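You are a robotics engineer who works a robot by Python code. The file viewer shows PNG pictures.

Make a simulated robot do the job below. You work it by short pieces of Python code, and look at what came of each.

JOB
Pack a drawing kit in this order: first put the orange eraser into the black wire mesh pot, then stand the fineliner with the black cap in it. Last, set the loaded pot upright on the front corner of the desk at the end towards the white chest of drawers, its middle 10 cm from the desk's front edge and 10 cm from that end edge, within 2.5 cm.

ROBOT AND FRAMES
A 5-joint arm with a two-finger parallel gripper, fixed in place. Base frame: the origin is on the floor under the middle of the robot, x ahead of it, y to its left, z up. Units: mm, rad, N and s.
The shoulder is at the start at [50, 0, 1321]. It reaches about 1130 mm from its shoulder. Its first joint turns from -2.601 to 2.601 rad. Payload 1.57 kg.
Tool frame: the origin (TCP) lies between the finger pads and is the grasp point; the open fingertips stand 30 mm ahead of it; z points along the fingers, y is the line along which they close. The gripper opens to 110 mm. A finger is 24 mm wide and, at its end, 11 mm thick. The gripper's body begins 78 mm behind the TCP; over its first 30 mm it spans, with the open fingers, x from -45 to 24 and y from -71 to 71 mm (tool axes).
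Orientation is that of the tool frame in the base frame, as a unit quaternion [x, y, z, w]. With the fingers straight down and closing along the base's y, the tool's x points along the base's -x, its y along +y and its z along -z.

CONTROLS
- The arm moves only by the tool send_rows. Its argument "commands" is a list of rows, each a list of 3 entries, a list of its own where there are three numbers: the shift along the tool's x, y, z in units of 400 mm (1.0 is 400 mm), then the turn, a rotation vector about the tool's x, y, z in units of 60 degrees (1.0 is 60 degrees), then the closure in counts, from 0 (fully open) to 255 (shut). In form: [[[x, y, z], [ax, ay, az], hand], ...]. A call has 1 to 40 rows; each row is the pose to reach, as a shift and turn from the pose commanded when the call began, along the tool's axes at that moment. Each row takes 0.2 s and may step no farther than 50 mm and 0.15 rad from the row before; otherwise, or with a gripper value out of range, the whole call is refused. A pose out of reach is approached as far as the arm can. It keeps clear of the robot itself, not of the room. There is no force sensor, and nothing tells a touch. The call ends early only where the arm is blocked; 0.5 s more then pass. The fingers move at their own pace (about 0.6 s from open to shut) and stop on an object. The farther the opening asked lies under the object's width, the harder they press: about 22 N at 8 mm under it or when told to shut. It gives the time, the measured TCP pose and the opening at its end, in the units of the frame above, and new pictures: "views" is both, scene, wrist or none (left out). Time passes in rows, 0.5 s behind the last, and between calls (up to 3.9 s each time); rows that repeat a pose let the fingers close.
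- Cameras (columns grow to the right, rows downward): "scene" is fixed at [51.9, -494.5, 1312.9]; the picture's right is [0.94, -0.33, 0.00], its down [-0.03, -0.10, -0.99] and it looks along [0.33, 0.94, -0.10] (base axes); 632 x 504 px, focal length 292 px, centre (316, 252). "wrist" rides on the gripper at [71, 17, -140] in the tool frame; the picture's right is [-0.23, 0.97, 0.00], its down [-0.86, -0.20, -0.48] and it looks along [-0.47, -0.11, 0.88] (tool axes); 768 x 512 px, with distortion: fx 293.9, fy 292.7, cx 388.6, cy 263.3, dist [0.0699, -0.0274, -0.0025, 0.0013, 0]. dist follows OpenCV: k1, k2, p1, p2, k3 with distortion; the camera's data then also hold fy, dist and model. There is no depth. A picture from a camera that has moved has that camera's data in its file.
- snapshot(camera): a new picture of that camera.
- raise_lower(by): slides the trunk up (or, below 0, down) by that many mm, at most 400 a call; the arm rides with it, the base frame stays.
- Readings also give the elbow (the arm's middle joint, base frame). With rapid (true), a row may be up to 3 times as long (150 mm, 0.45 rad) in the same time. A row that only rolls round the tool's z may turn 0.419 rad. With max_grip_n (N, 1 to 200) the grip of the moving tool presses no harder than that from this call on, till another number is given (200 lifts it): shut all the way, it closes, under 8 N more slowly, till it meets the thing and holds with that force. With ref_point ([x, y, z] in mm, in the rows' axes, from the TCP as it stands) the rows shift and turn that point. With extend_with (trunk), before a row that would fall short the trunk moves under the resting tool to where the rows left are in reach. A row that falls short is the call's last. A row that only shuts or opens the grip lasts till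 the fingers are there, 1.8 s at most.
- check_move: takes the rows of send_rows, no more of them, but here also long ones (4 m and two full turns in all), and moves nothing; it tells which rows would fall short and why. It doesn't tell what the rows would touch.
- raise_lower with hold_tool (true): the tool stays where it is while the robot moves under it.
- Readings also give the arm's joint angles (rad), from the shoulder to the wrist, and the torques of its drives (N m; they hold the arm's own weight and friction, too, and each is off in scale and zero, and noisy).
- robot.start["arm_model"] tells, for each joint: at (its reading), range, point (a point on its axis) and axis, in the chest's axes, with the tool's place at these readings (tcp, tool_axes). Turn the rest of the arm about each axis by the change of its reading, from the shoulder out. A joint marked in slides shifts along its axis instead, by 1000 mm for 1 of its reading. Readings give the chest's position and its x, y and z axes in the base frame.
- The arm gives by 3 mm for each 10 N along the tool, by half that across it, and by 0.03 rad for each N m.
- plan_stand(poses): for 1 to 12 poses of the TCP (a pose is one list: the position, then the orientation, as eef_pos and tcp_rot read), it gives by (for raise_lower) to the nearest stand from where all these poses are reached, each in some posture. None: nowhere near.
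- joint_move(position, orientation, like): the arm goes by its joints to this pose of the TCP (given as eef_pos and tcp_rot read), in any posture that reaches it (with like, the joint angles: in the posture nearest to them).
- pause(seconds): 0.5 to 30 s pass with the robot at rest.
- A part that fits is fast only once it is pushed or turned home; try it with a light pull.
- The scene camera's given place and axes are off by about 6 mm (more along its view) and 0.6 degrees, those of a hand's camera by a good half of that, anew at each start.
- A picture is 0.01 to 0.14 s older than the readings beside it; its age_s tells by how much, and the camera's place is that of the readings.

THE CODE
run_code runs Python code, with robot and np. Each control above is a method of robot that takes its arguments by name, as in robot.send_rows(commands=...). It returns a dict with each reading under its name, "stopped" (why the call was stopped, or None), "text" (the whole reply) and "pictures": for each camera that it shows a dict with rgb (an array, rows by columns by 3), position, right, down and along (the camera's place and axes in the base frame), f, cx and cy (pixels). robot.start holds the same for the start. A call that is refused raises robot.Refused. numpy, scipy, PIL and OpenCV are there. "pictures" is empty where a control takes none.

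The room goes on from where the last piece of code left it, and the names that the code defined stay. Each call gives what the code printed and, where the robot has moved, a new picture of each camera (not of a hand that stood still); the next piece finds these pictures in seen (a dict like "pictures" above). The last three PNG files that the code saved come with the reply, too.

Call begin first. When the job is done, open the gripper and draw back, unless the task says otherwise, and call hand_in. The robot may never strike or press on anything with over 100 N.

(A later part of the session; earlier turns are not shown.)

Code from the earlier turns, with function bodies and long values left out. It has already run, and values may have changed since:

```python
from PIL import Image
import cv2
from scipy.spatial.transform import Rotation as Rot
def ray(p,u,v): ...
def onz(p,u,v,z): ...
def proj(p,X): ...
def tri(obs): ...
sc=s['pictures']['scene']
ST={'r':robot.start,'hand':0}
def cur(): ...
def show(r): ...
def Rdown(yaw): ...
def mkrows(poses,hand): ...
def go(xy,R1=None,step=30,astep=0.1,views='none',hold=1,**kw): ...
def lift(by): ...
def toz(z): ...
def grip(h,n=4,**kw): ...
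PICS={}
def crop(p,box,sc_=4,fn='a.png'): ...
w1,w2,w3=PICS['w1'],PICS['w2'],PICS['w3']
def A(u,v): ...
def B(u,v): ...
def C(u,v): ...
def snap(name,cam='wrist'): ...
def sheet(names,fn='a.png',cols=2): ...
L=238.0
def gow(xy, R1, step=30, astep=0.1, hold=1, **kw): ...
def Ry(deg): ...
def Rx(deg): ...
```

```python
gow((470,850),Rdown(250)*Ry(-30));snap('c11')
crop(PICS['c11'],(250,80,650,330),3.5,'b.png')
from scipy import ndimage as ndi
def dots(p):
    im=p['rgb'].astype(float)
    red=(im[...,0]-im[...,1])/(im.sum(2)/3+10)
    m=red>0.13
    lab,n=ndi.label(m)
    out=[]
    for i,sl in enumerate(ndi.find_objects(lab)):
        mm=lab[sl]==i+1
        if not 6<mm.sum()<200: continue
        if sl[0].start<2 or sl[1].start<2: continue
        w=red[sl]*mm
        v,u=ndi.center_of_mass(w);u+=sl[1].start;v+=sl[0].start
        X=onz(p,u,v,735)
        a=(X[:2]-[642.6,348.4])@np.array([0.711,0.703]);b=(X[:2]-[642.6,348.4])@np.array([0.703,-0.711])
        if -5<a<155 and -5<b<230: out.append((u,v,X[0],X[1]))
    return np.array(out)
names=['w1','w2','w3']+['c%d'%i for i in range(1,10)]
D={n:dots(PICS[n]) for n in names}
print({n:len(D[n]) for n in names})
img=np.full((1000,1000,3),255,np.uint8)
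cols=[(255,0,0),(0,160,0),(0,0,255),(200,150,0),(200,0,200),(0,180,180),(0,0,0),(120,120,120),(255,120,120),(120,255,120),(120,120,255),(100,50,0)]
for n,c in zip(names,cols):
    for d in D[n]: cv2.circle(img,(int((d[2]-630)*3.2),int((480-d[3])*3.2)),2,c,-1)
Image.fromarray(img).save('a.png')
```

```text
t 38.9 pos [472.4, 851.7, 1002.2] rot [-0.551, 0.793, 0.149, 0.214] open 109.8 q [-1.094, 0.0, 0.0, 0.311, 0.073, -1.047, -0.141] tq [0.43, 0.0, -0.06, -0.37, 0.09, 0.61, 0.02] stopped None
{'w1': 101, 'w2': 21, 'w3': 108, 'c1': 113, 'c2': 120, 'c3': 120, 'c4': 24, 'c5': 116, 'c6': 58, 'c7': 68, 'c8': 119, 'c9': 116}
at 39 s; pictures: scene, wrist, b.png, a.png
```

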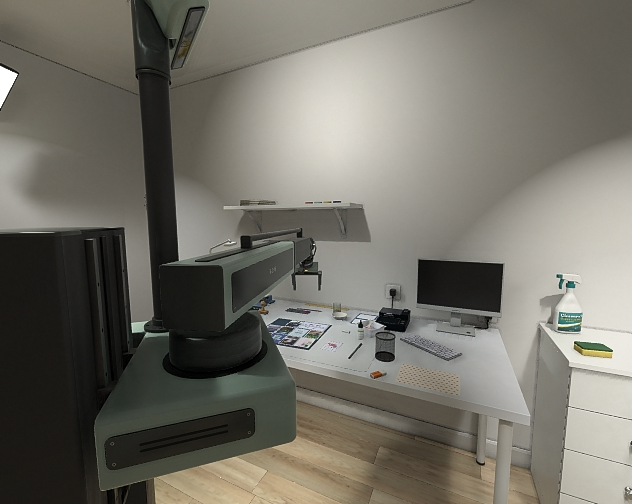

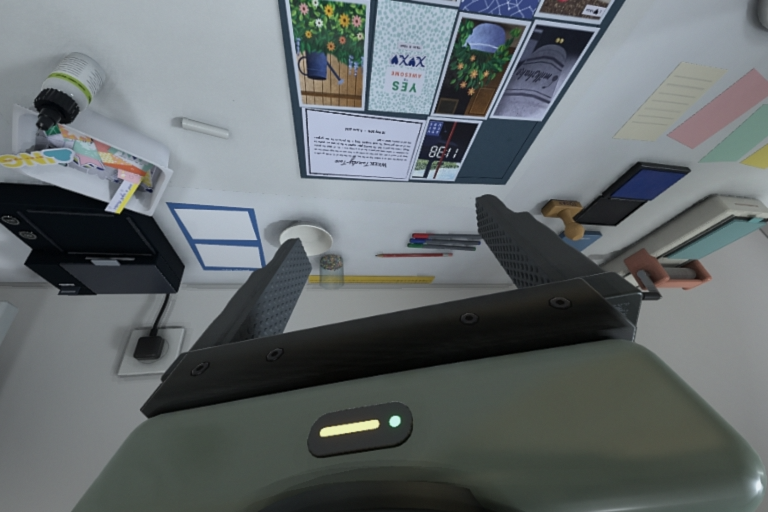

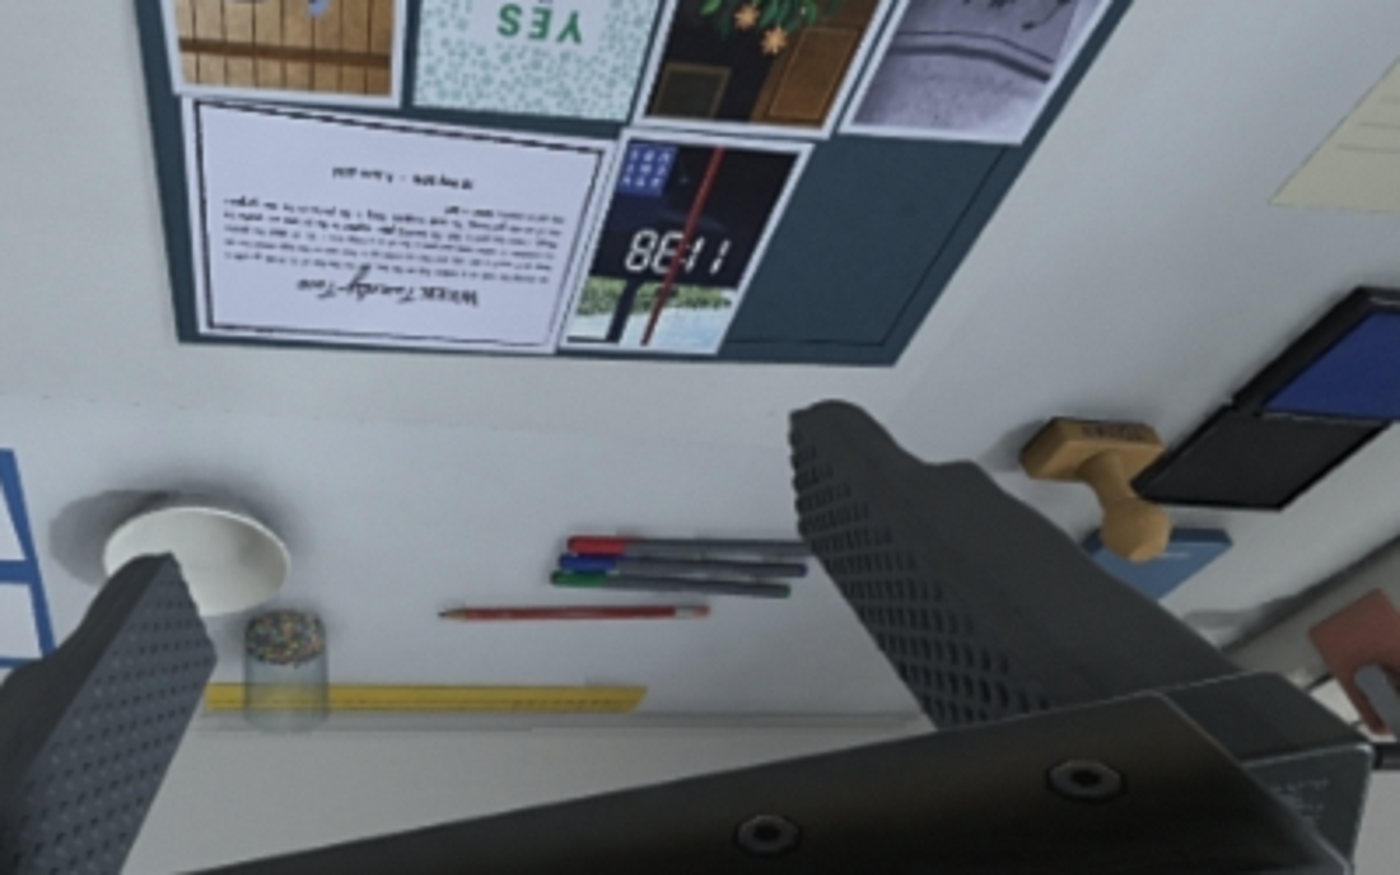

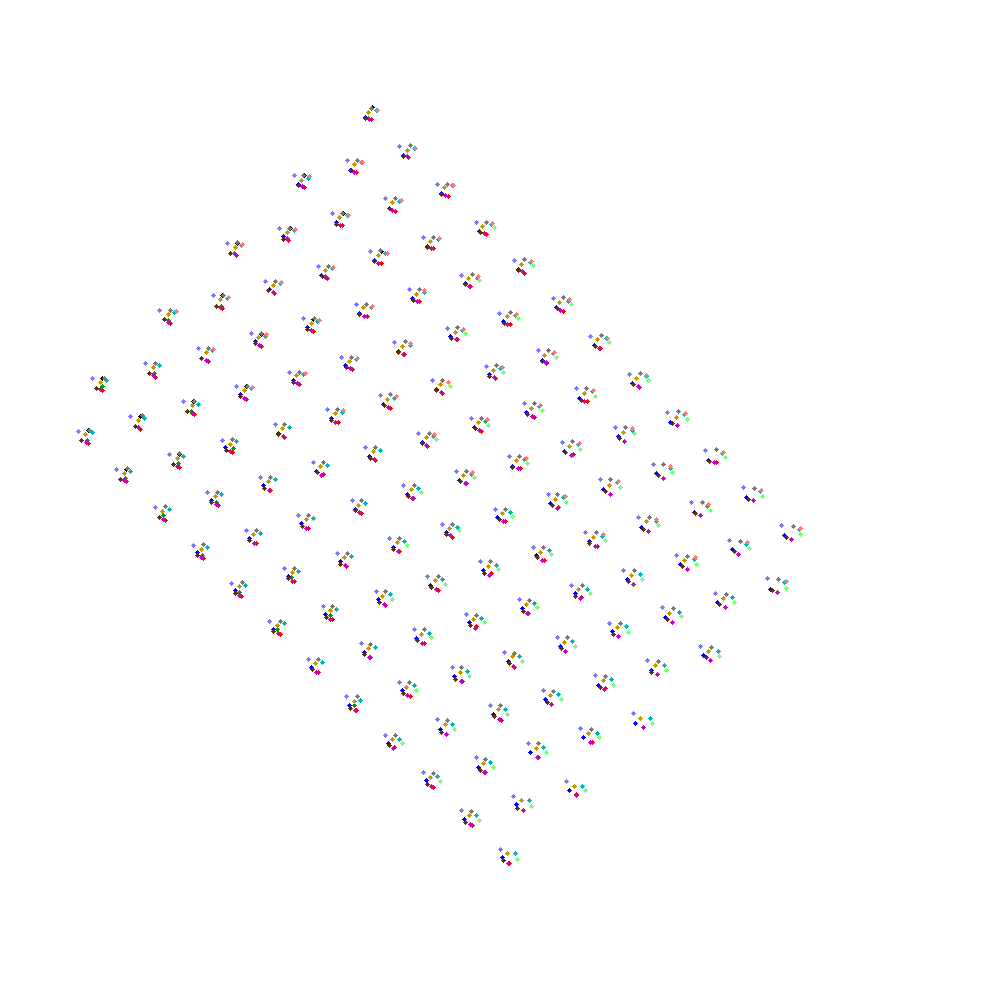

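```python
from scipy.optimize import least_squares
ref=D['c2'][:,2:]
# lattice
o0=np.array([630+371/3.2,480-114/3.2]);e1=np.array([38/3.2,-38/3.2]);e2=np.array([-16/3.2,-52.5/3.2])
for it in range(3):
    ij=np.round(np.linalg.solve(np.stack([e1,e2],1),(ref-o0).T).T)
    M=np.c_[np.ones(len(ij)),ij];sol=np.linalg.lstsq(M,ref,rcond=None)[0];o0,e1,e2=sol
print(o0,e1,e2,np.abs(M@sol-ref).max())
OB={}
for n in names:
    f=np.linalg.solve(np.stack([e1,e2],1),(D[n][:,2:]-o0).T).T;ij=np.round(f)
    ok=np.linalg.norm((f-ij)@np.stack([e1,e2]),axis=1)<6.5
    OB[n]=(D[n][ok,:2],ij[ok])
def corr(p,m,dv=None):
    Rc=np.stack([p['right'],p['down'],p['along']],1)
    U,_,Vt=np.linalg.svd(Rc);Rc=U@Vt
    pos=p['position']+Rc@m[:3];Rc=Rc@Rot.from_rotvec(m[3:6]).as_matrix()
    if dv is not None:
        pos=pos+dv[:3];Rc=Rot.from_rotvec(dv[3:]).as_matrix()@Rc
    q=dict(p);q['position']=pos;q['right'],q['down'],q['along']=Rc.T;return q
def res(x):
    m=x[:6];z=x[6];o,a,b=x[7:9],x[9:11],x[11:13];out=[m[:3]/3,m[3:]/0.006]
    for k,n in enumerate(names):
        dv=x[13+6*k:19+6*k];uv,ij=OB[n]
        X=np.c_[o+ij[:,:1]*a+ij[:,1:]*b,np.full(len(ij),z)]
        out+= [((proj(corr(PICS[n],m,dv),X)-uv)/0.4).ravel(),dv[:3]/0.7,dv[3:]/0.002]
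    return np.concatenate(out)
x0=np.r_[np.zeros(6),735,o0,e1,e2,np.zeros(6*len(names))]
fit=least_squares(res,x0,loss='soft_l1',x_scale='jac')
x=fit.x;cov=np.linalg.inv(fit.jac.T@fit.jac);sd=np.sqrt(np.diag(cov))
print('mount',x[:3],np.degrees(x[3:6]),'z',x[6],'sd',sd[:3],np.degrees(sd[3:6]),sd[6:9]);print(x[7:13],np.std(fit.fun))
for k,n in enumerate(names):print(n,x[13+6*k:16+6*k],np.degrees(x[16+6*k:19+6*k]))
MOUNT=x[:6].copy();ZD=x[6];LAT=x[7:13].copy()
CP={n:corr(PICS[n],MOUNT,x[13+6*k:19+6*k]) for k,n in enumerate(names)}
```

```text
[745.378 442.763] [ 12.006 -11.95 ] [ -4.487 -16.546] 0.4522201985029142
mount [-0.024  1.587 -3.907] [-0.103  0.192  0.125] z 741.5033162133401 sd [0.532 0.953 1.427] [0.071 0.095 0.131] [1.794 0.435 0.42 ]
[744.989 444.996  11.891 -11.834  -4.488 -16.396] 0.24194876772015594
w1 [-0.448  0.045 -0.24 ] [ 0.03   0.088 -0.016]
w2 [-0.142 -0.025  0.246] [-0.047  0.007 -0.017]
w3 [-0.045  0.256  0.088] [ 0.037 -0.005  0.056]
c1 [ 0.09  -0.616  0.357] [-0.111 -0.017 -0.009]
c2 [0.765 0.484 0.314] [-0.002 -0.044  0.027]
c3 [ 0.12  -0.018 -0.118] [-0.026  0.057  0.03 ]
c4 [ 0.229 -0.111 -0.269] [-0.014 -0.038  0.   ]
c5 [ 0.026 -0.005 -0.039] [ 0.018  0.021 -0.017]
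c6 [-0.484  0.243  0.175] [ 0.161  0.097 -0.045]
c7 [-0.268 -0.09  -1.027] [-0.001  0.078  0.019]
c8 [ 0.235 -0.469  0.332] [-0.128 -0.045 -0.058]
c9 [ 0.019  0.192 -0.187] [0.031 0.01  0.062]
at 39 s; pictures: none, as the robot has not moved
```

```python
def ortho(p,z,c,half,res_=4):
    n=int(2*half*res_)
    xs=c[0]-half+(np.arange(n)+.5)/res_;ys=c[1]+half-(np.arange(n)+.5)/res_
    XX,YY=np.meshgrid(xs,ys);uv=proj(p,np.c_[XX.ravel(),YY.ravel(),np.full(XX.size,z)]).astype(np.float32)
    return cv2.remap(p['rgb'],uv[:,0].reshape(n,n),uv[:,1].reshape(n,n),cv2.INTER_CUBIC)
def grid(im,c,half,res_,stp=10):
    im=im.copy();o=im.copy()
    for g in np.arange(np.ceil((c[0]-half)/stp)*stp,c[0]+half,stp):
        u=int((g-c[0]+half)*res_);cv2.line(o,(u,0),(u,im.shape[0]),(0,255,255),1)
    for g in np.arange(np.ceil((c[1]-half)/stp)*stp,c[1]+half,stp):
        v=int((c[1]+half-g)*res_);cv2.line(o,(0,v),(im.shape[1],v),(0,255,255),1)
    im=cv2.addWeighted(im,.75,o,.25,0)
    for g in np.arange(np.ceil((c[0]-half)/stp/2)*stp*2,c[0]+half,stp*2):
        cv2.putText(im,'%d'%g,(int((g-c[0]+half)*res_)-12,12),0,.4,(255,255,0),1)
    for g in np.arange(np.ceil((c[1]-half)/stp/2)*stp*2,c[1]+half,stp*2):
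        cv2.putText(im,'%d'%g,(0,int((c[1]+half-g)*res_)+4),0,.4,(255,255,0),1)
    return im
def osheet(ps,z,c,half,res_,fn,cols=3,gain=1.0):
    ims=[grid(np.clip(255*(ortho(p,z,c,half,res_)/255.)**(1/gain),0,255).astype(np.uint8),c,half,res_) for p in ps]
    while len(ims)%cols: ims.append(np.zeros_like(ims[0]))
    Image.fromarray(np.vstack([np.hstack(ims[i:i+cols]) for i in range(0,len(ims),cols)])).save(fn)
osheet([CP[n] for n in ['c1','c2','c3','c4','c5','c9']],753,(612,400),50,5,'a.png')
osheet([CP[n] for n in ['c1','c2','c3','c4','c6','w1']],832,(707,520),60,4,'b.png')
crop(PICS['c1'],(140,170,660,420),3,'c.png')
def toolcam(p):
    q=corr(p,MOUNT);R=p['R'].inv();q=dict(q)
    q['position']=R.apply(q['position']-p['P'])
    for k in('right','down','along'):q[k]=R.apply(q[k])
    return q
TC=toolcam(PICS['c1']);print({k:TC[k] for k in('position','right','down','along')})
```

```text
{'position': array([  71.92 ,   17.354, -144.668]), 'right': array([-0.228,  0.974, -0.005]), 'down': array([-0.854, -0.203, -0.48 ]), 'along': array([-0.468, -0.105,  0.877])}
at 39 s; pictures: a.png, b.png, c.png
```

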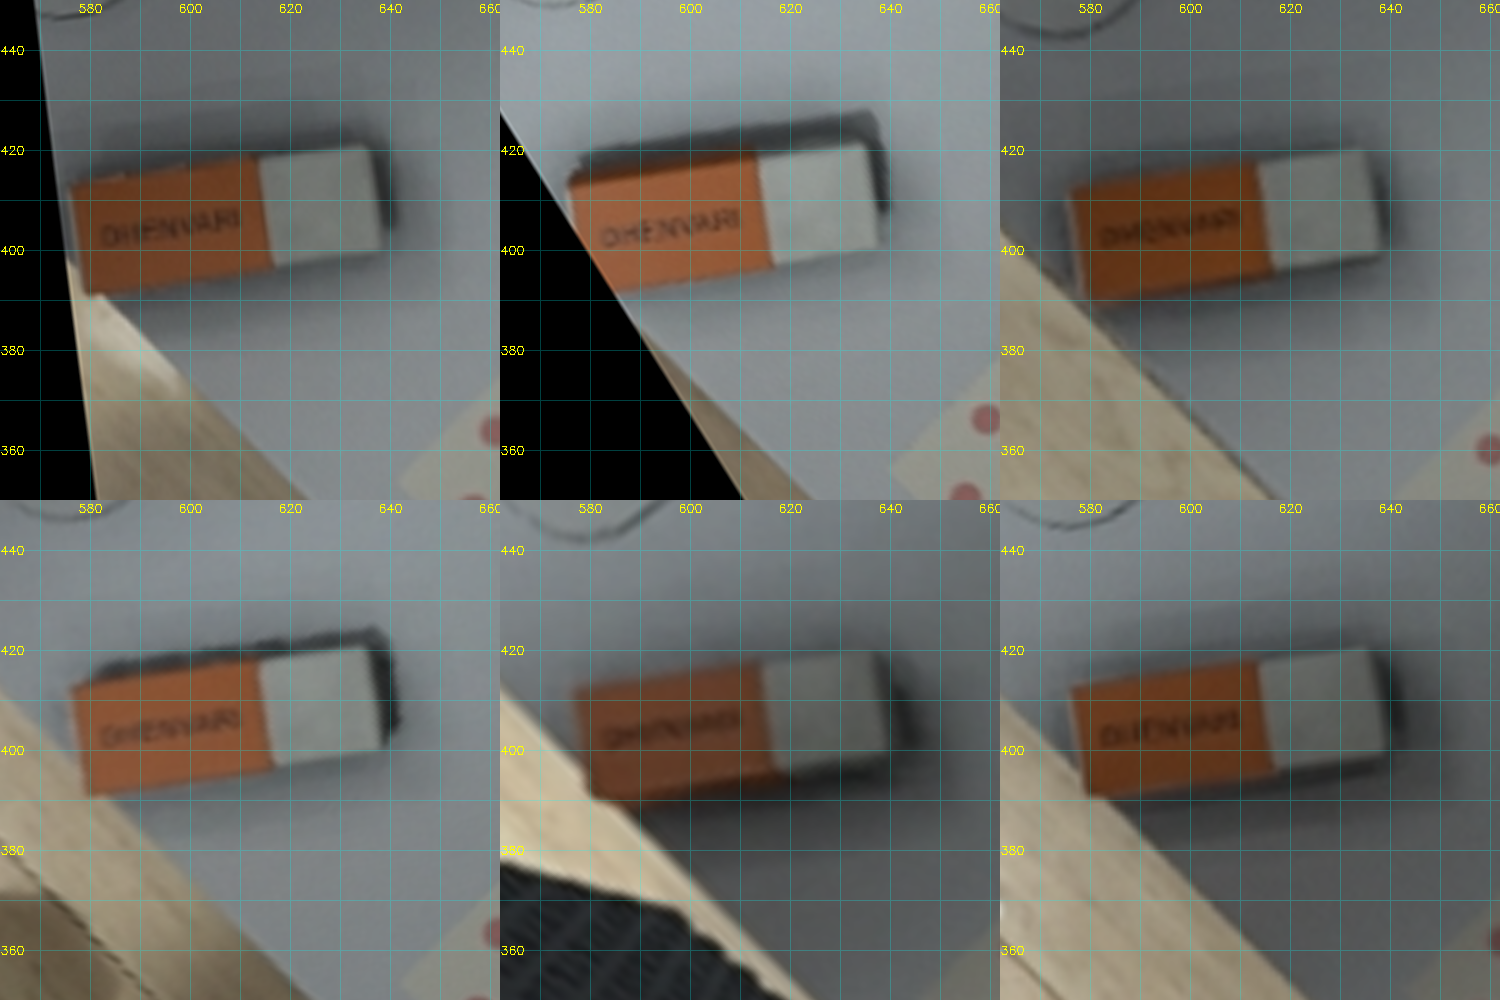

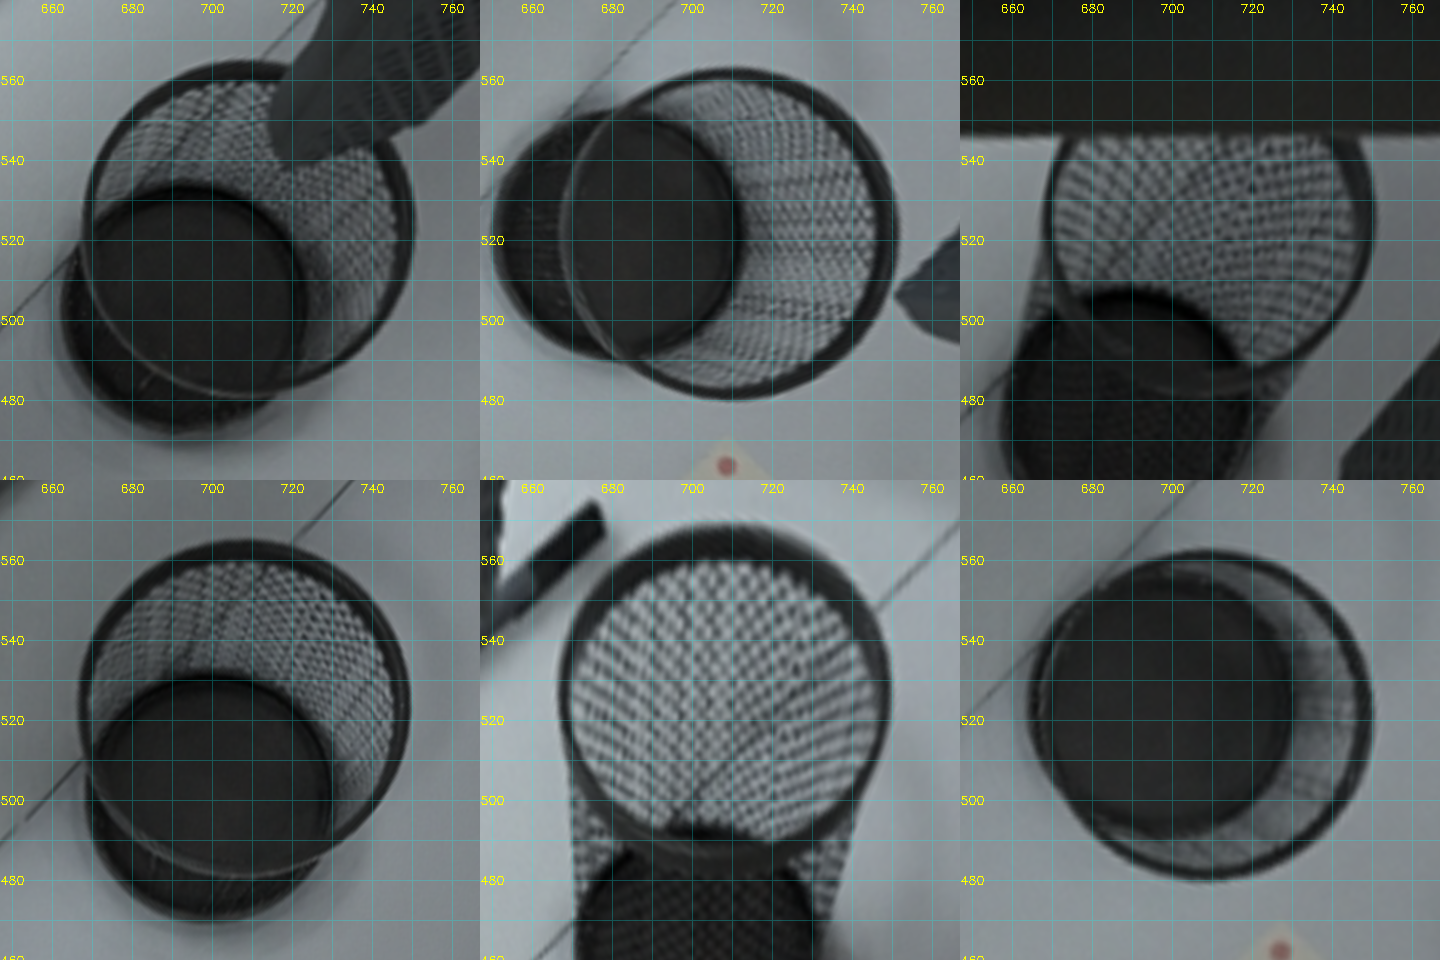

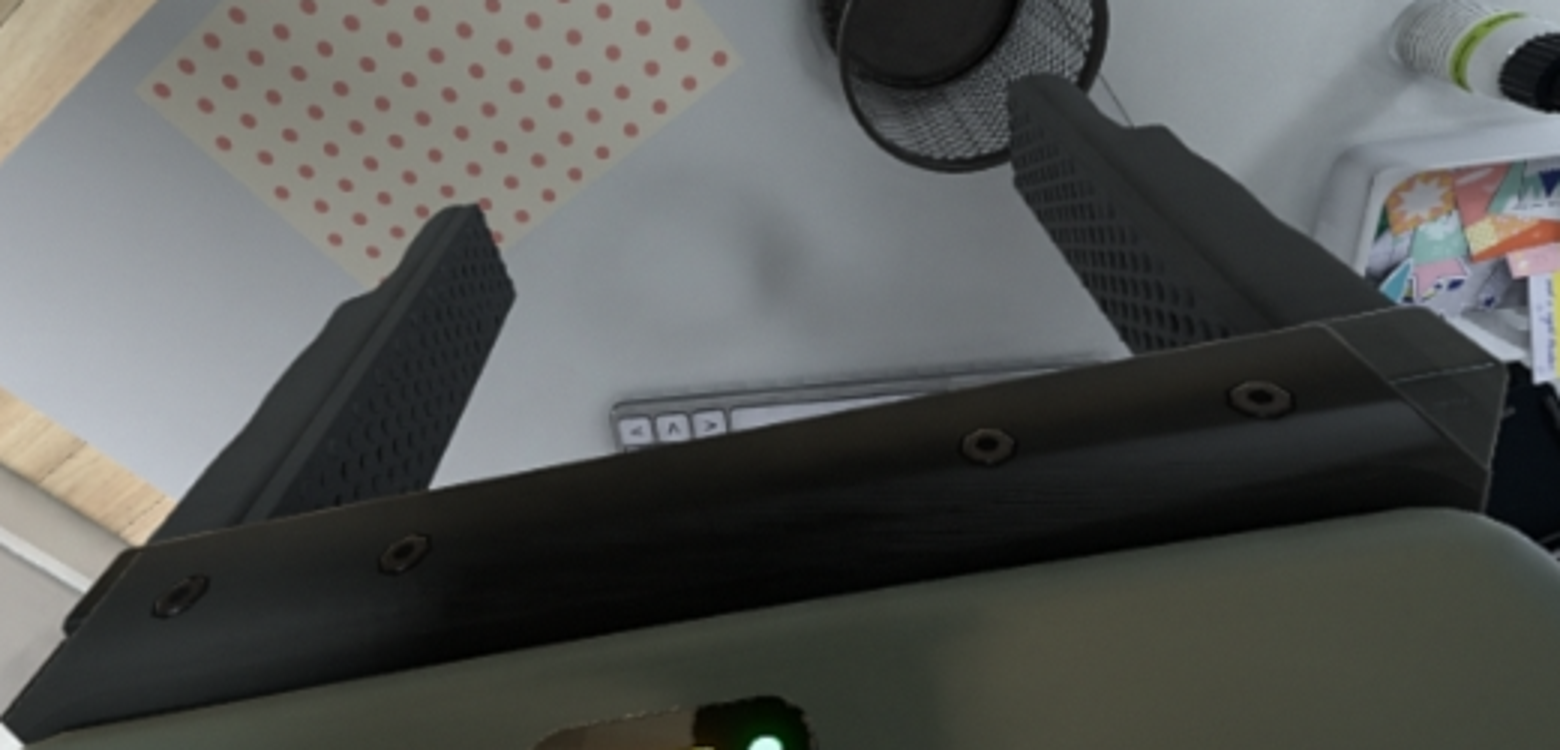

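```python
def F(u,v):return (140+u/3-.5,170+v/3-.5)
def onplane(p,u,v,ax,val):
    o,d=ray(p,u,v);return o+d*(val-o[ax])/d[ax]
TC0=dict(TC);MM=MOUNT.copy()
for nm,uv,y in [('L tip +x',(478,205),-55),('L tip -x',(516,296),-55),('L edge -x',(428,488),-55),('L edge +x',(270,515),-55),('R tip +x',(1009,88),55),('R tip -x',(1014,180),55),('R edge -x',(1134,355),55)]:
    print(nm,onplane(TC,*F(*uv),1,y))
for uv in [(1060,78),(1090,100),(1125,126),(1165,127),(1220,168),(1280,222),(1390,303),(445,208),(400,262),(375,288),(345,300),(320,335),(250,420),(160,535)]:
    print(uv,onplane(TC,*F(*uv),0,10))
osheet([CP[n] for n in ['c1','c2','c4','c9','w1','w2']],748,(618,612),80,3,'a.png')
osheet([CP[n] for n in ['c1','c7','c9','w3']],741,(900,150),130,2.5,'b.png',cols=2)
osheet([CP[n] for n in ['c1','c2','c4','c5','c6','w1']],837,(707,520),60,4,'c.png',gain=1.5)
```

```text
L tip +x [ 10.417 -55.     29.266]
L tip -x [-12.48  -55.     29.092]
L edge -x [-12.612 -55.    -33.934]
L edge +x [ 10.805 -55.    -63.871]
R tip +x [13.503 55.    19.219]
R tip -x [-6.62  55.    21.807]
R edge -x [ -8.208  55.    -39.762]
(1060, 78) [10.    66.803 28.01 ]
(1090, 100) [10.    67.5   13.004]
(1125, 126) [10.    68.122 -1.995]
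(1165, 127) [10.    72.882 -5.914]
(1220, 168) [ 10.     73.053 -24.181]
(1280, 222) [ 10.     72.037 -42.172]
(1390, 303) [ 10.     72.42  -62.707]
(445, 208) [ 10.    -63.768  33.073]
(400, 262) [ 10.    -65.102   8.009]
(375, 288) [ 10.    -66.386  -1.82 ]
(345, 300) [ 10.    -71.131  -4.351]
(320, 335) [ 10.    -70.458 -16.518]
(250, 420) [ 10.    -70.797 -39.638]
(160, 535) [ 10.    -70.332 -62.505]
at 39 s; pictures: a.png, b.png, c.png
```

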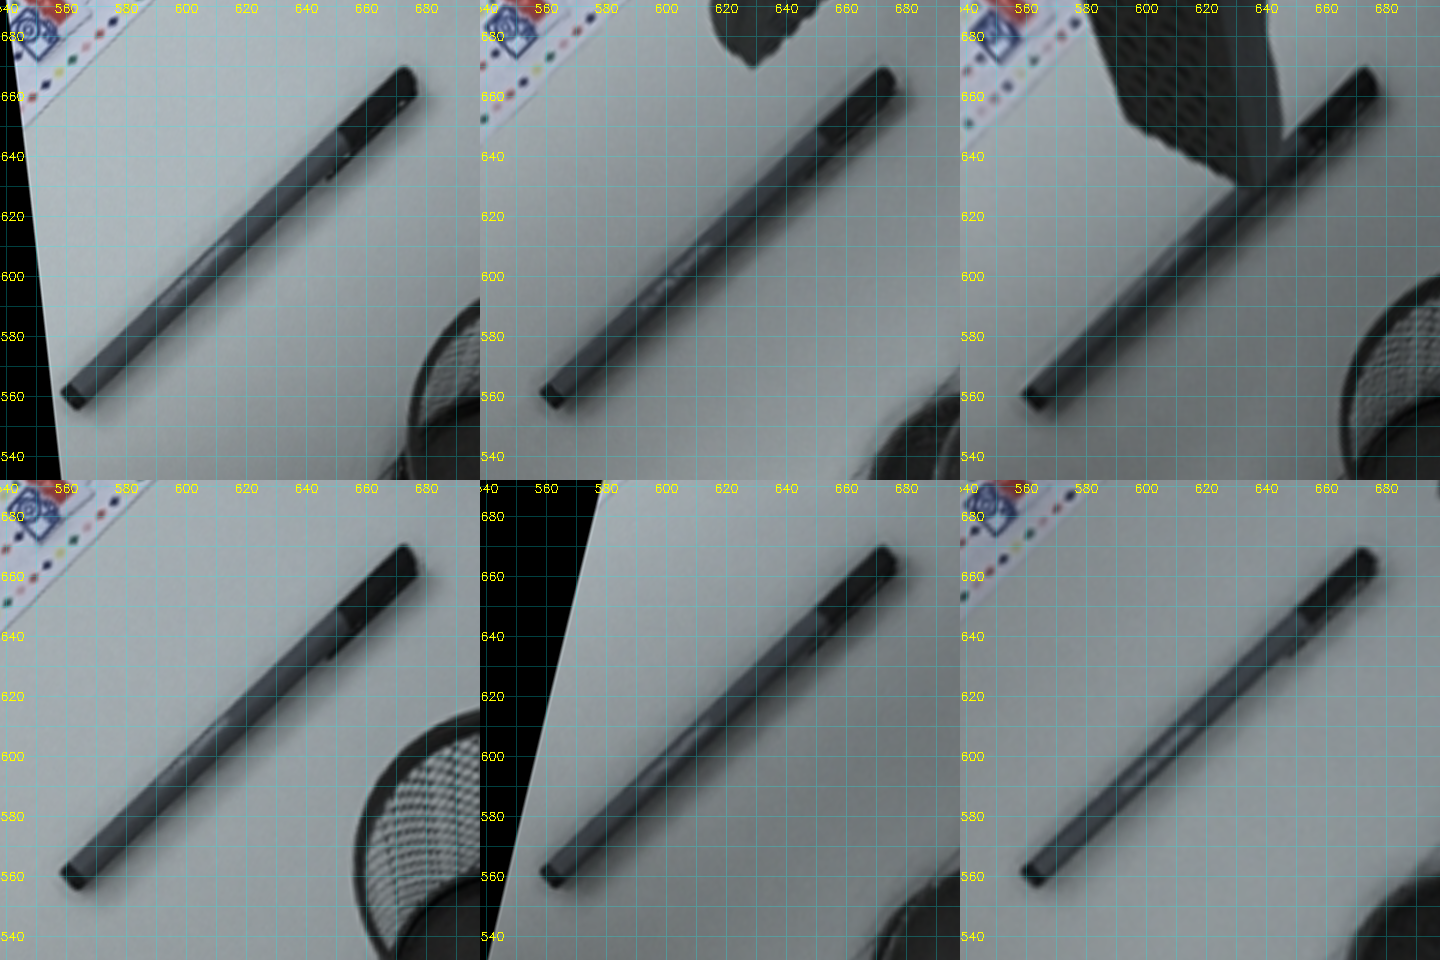

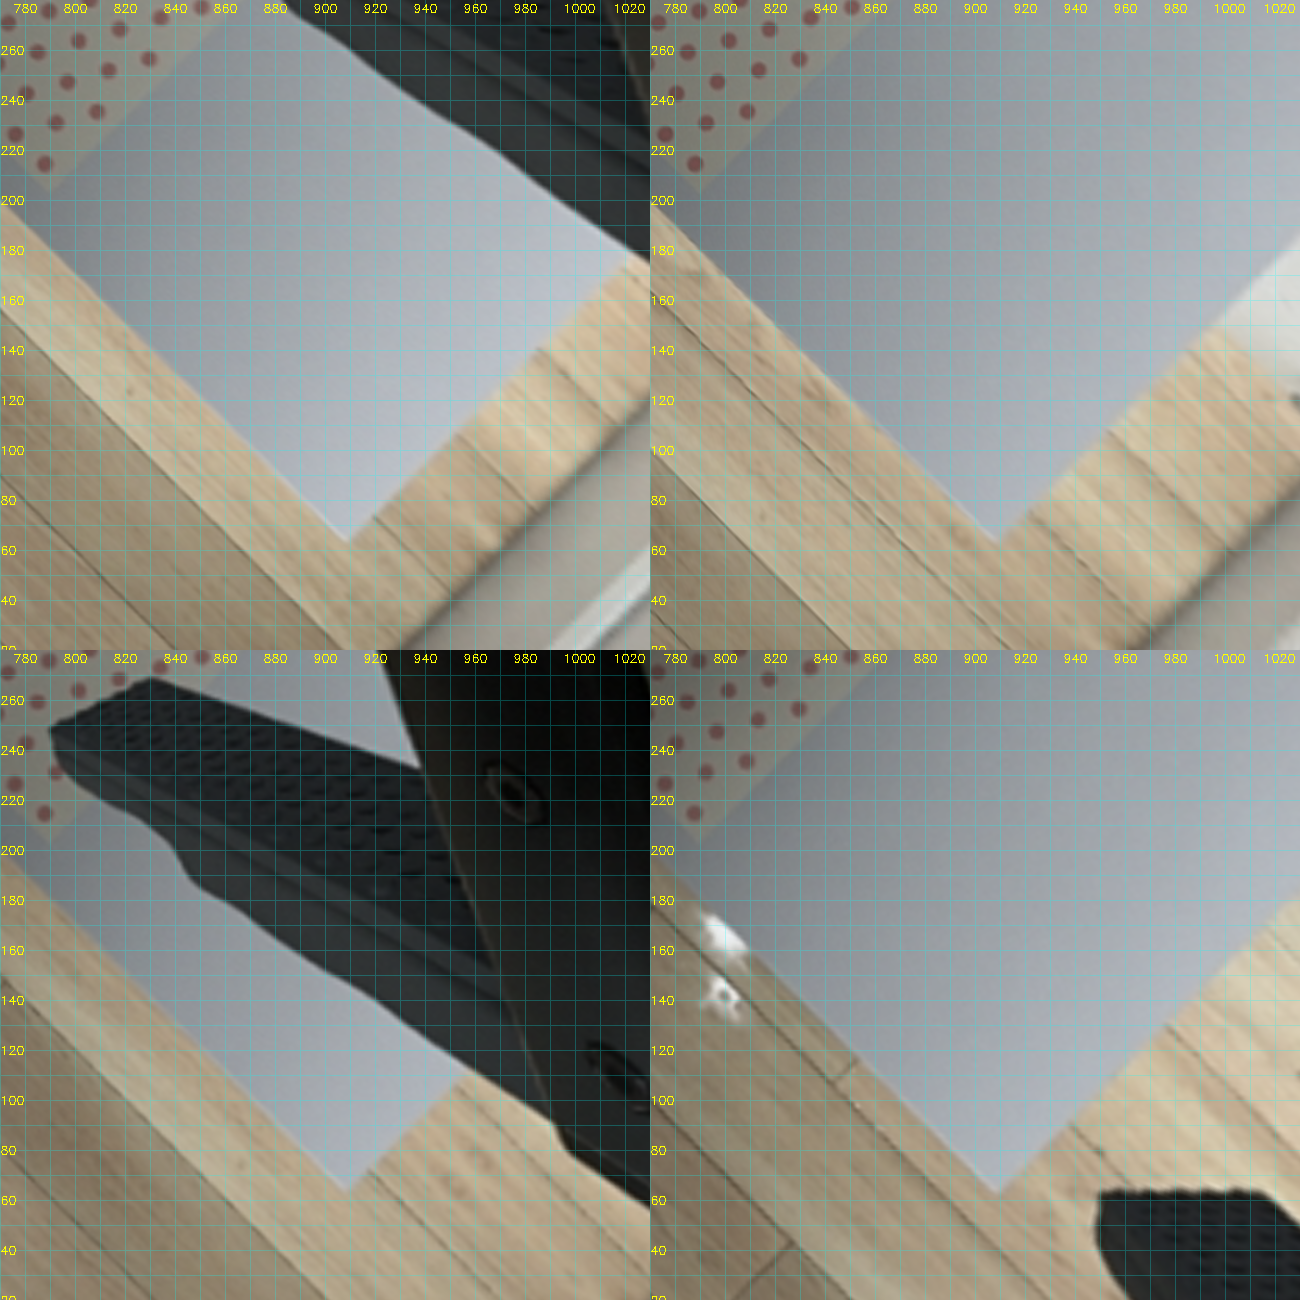

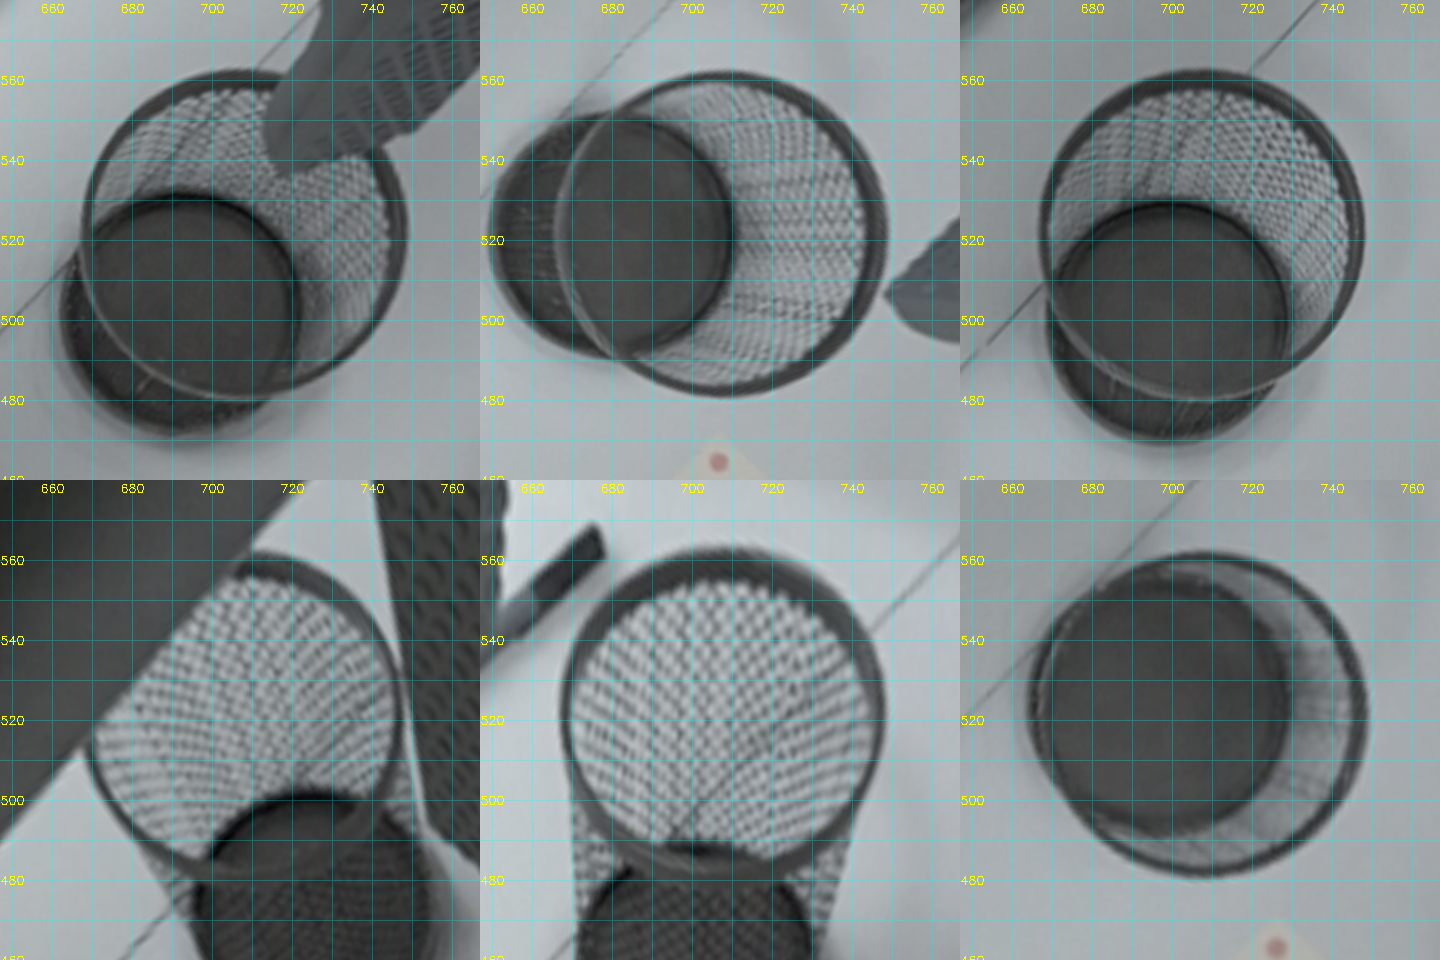

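```python
def cnt(w):return int(round(255*(1-w/110)))
def fine(xy,R1,tol=0.9,it=3):
    for i in range(it):
        P,R=cur()
        if np.linalg.norm(P[:2]-xy)<tol and (R.inv()*R1).magnitude()<0.008:break
        gow(xy,R1,hold=2)
ER=np.array([607.3,406.0]);POT=np.array([707.7,521.7])
ST['hand']=cnt(48)
gow(ER,Rdown(188))
toz(830)
fine(ER,Rdown(188))
p=snap('e1');q=corr(p,MOUNT)
osheet([q],753,(612,400),50,7,'a.png',cols=1)
```

```text
CHECK would fall short: row 14, 16, 17, 18 (row 14: the arm can't take that pose from this posture; short by 9.0 mm and 0.017 rad; no clear posture reaches the last pose from here; with extend_with the robot looks for a place from which the rows are in reach)
t 41.2 pos [471.3, 850.6, 829.2] rot [-0.551, 0.793, 0.15, 0.214] open 109.8 q [-1.094, 0.0, 0.0, 0.311, 0.073, -1.047, -0.141] tq [0.31, 0.0, -0.07, 0.16, 0.07, 0.67, 0.01] stopped None
t 45.4 pos [608.2, 405.9, 797.7] rot [-0.07, 0.998, -0.002, 0.002] open 47.7 q [-0.63, 0.0, 0.0, 0.171, -0.003, -1.569, 0.489] tq [-0.06, -0.02, -0.07, 0.26, -0.05, -0.03, 0.0] stopped None
t 46.4 pos [609.1, 406.6, 798.1] rot [-0.069, 0.998, 0.004, -0.001] open 47.7 q [-0.627, 0.0, 0.0, 0.169, 0.007, -1.567, 0.485] tq [-0.04, 0.0, -0.09, -0.01, 0.02, -0.02, 0.01] stopped None
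t 47.3 pos [607.2, 406.0, 797.7] rot [-0.07, 0.998, -0.002, 0.003] open 47.7 q [-0.632, 0.0, 0.0, 0.169, -0.005, -1.571, 0.49] tq [0.18, -0.01, -0.08, 0.19, 0.03, -0.02, 0.01] stopped None
at 47 s; pictures: scene, wrist, a.png
```

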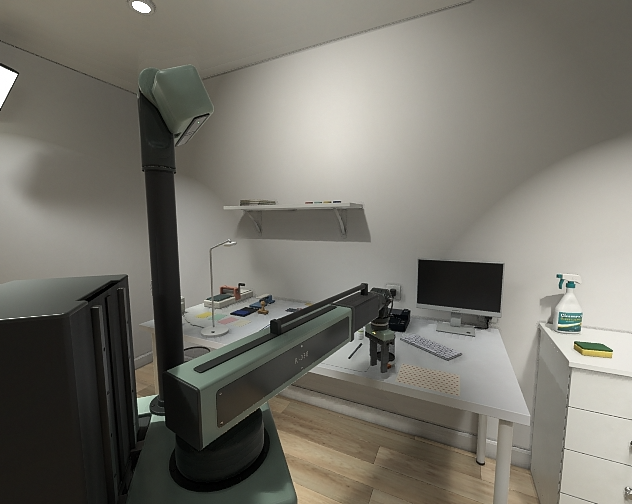

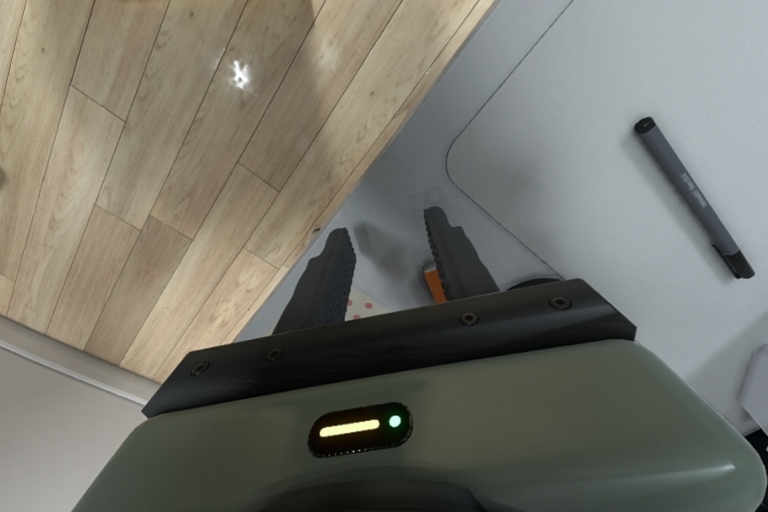

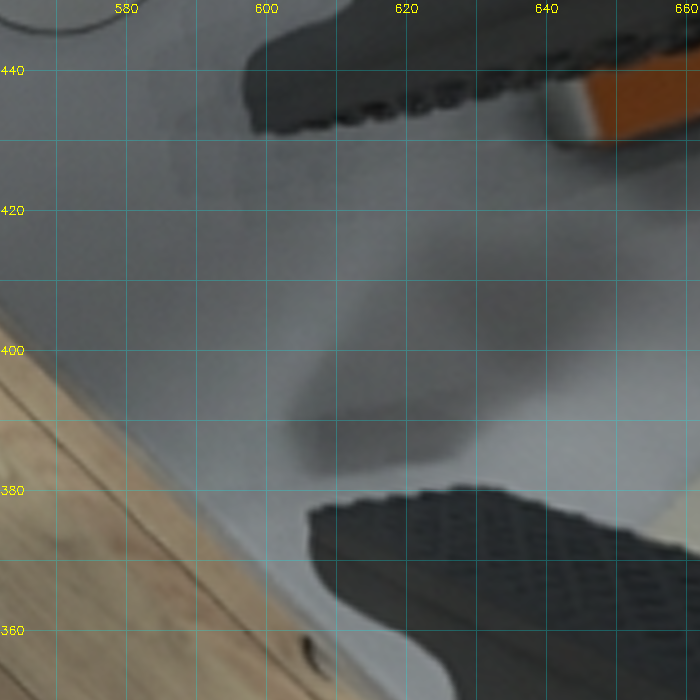

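```python
_gow=gow
def gow(*a,**k):
    r=_gow(*a,**k)
    if r is None: raise RuntimeError('not in reach')
    if r['stopped']: raise RuntimeError('stopped '+str(r['stopped']))
    return r
PICS['s_low']=seen['scene']
toz(960)
p=snap('e2');q=corr(p,MOUNT)
sn=robot.snapshot(camera='scene')['pictures']['scene']
ims=[Image.fromarray(x['rgb']).crop((310,300,450,400)).resize((700,500),Image.BICUBIC) for x in (sc,PICS['s_low'],sn)]
Image.fromarray(np.hstack([np.array(i) for i in ims])).save('b.png')
osheet([q,CP['c2']],753,(660,500),180,2,'a.png',cols=2)
```

```text
t 49.5 pos [607.0, 405.3, 959.8] rot [-0.069, 0.998, -0.002, 0.003] open 47.7 q [-0.632, 0.0, 0.0, 0.169, -0.005, -1.571, 0.49] tq [0.11, -0.02, -0.07, -0.5, 0.01, -0.01, 0.01] stopped None
at 50 s; pictures: scene, wrist, a.png
```

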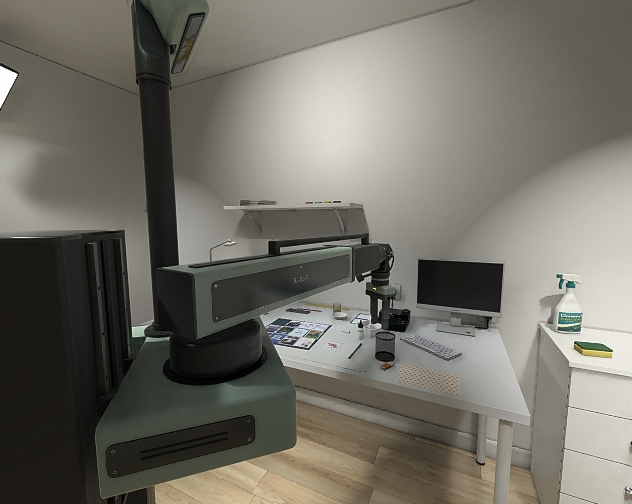

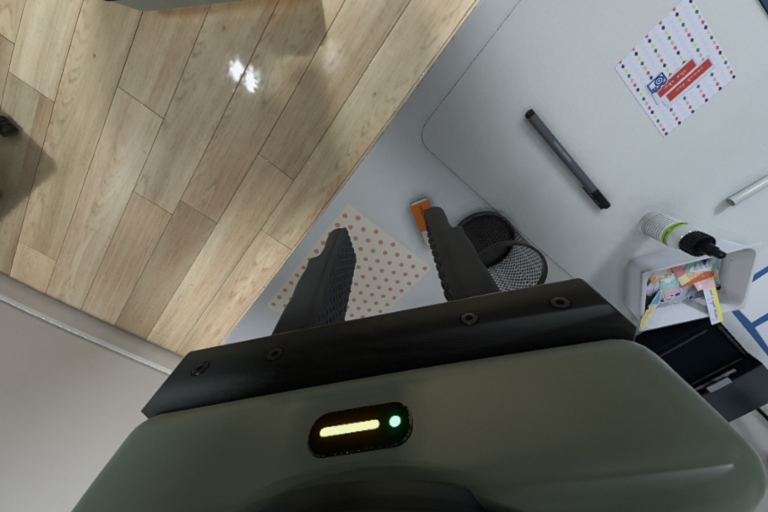

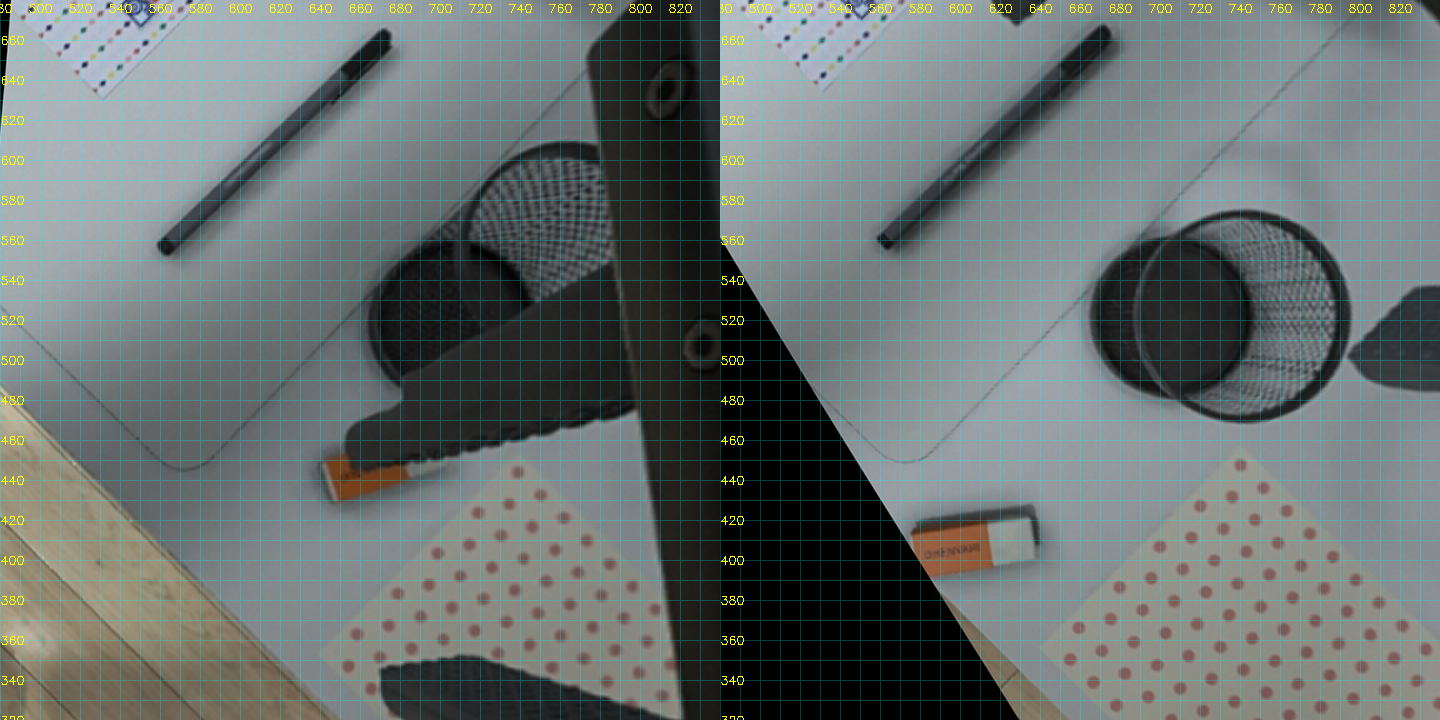

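```python
gow((715,470),Rdown(197));snap('e3')
toz(910)
gow((690,450),Rdown(197));snap('e4')
ps=[corr(PICS[n],MOUNT) for n in('e3','e4')]
osheet(ps,752.5,(680,470),60,6,'a.png',cols=2)
osheet(ps,838,(707,520),60,6,'b.png',cols=2,gain=1.4)
```

```text
t 51.2 pos [713.8, 471.2, 959.2] rot [-0.149, 0.989, -0.001, -0.001] open 47.7 q [-0.618, 0.0, 0.0, 0.295, 0.0, -1.576, 0.318] tq [-0.3, -0.03, -0.08, -0.28, 0.01, 0.06, 0.03] stopped None
t 52.4 pos [713.6, 473.1, 911.4] rot [-0.148, 0.989, -0.001, -0.001] open 47.7 q [-0.618, 0.0, 0.0, 0.295, 0.0, -1.574, 0.318] tq [-0.17, -0.01, -0.06, -0.28, 0.03, 0.0, 0.01] stopped None
t 53.4 pos [690.5, 448.6, 911.1] rot [-0.149, 0.989, -0.001, -0.001] open 47.7 q [-0.611, 0.0, 0.0, 0.264, 0.0, -1.574, 0.312] tq [-0.09, -0.02, -0.09, 0.11, 0.0, -0.13, 0.02] stopped None
at 53 s; pictures: scene, wrist, a.png, b.png
```

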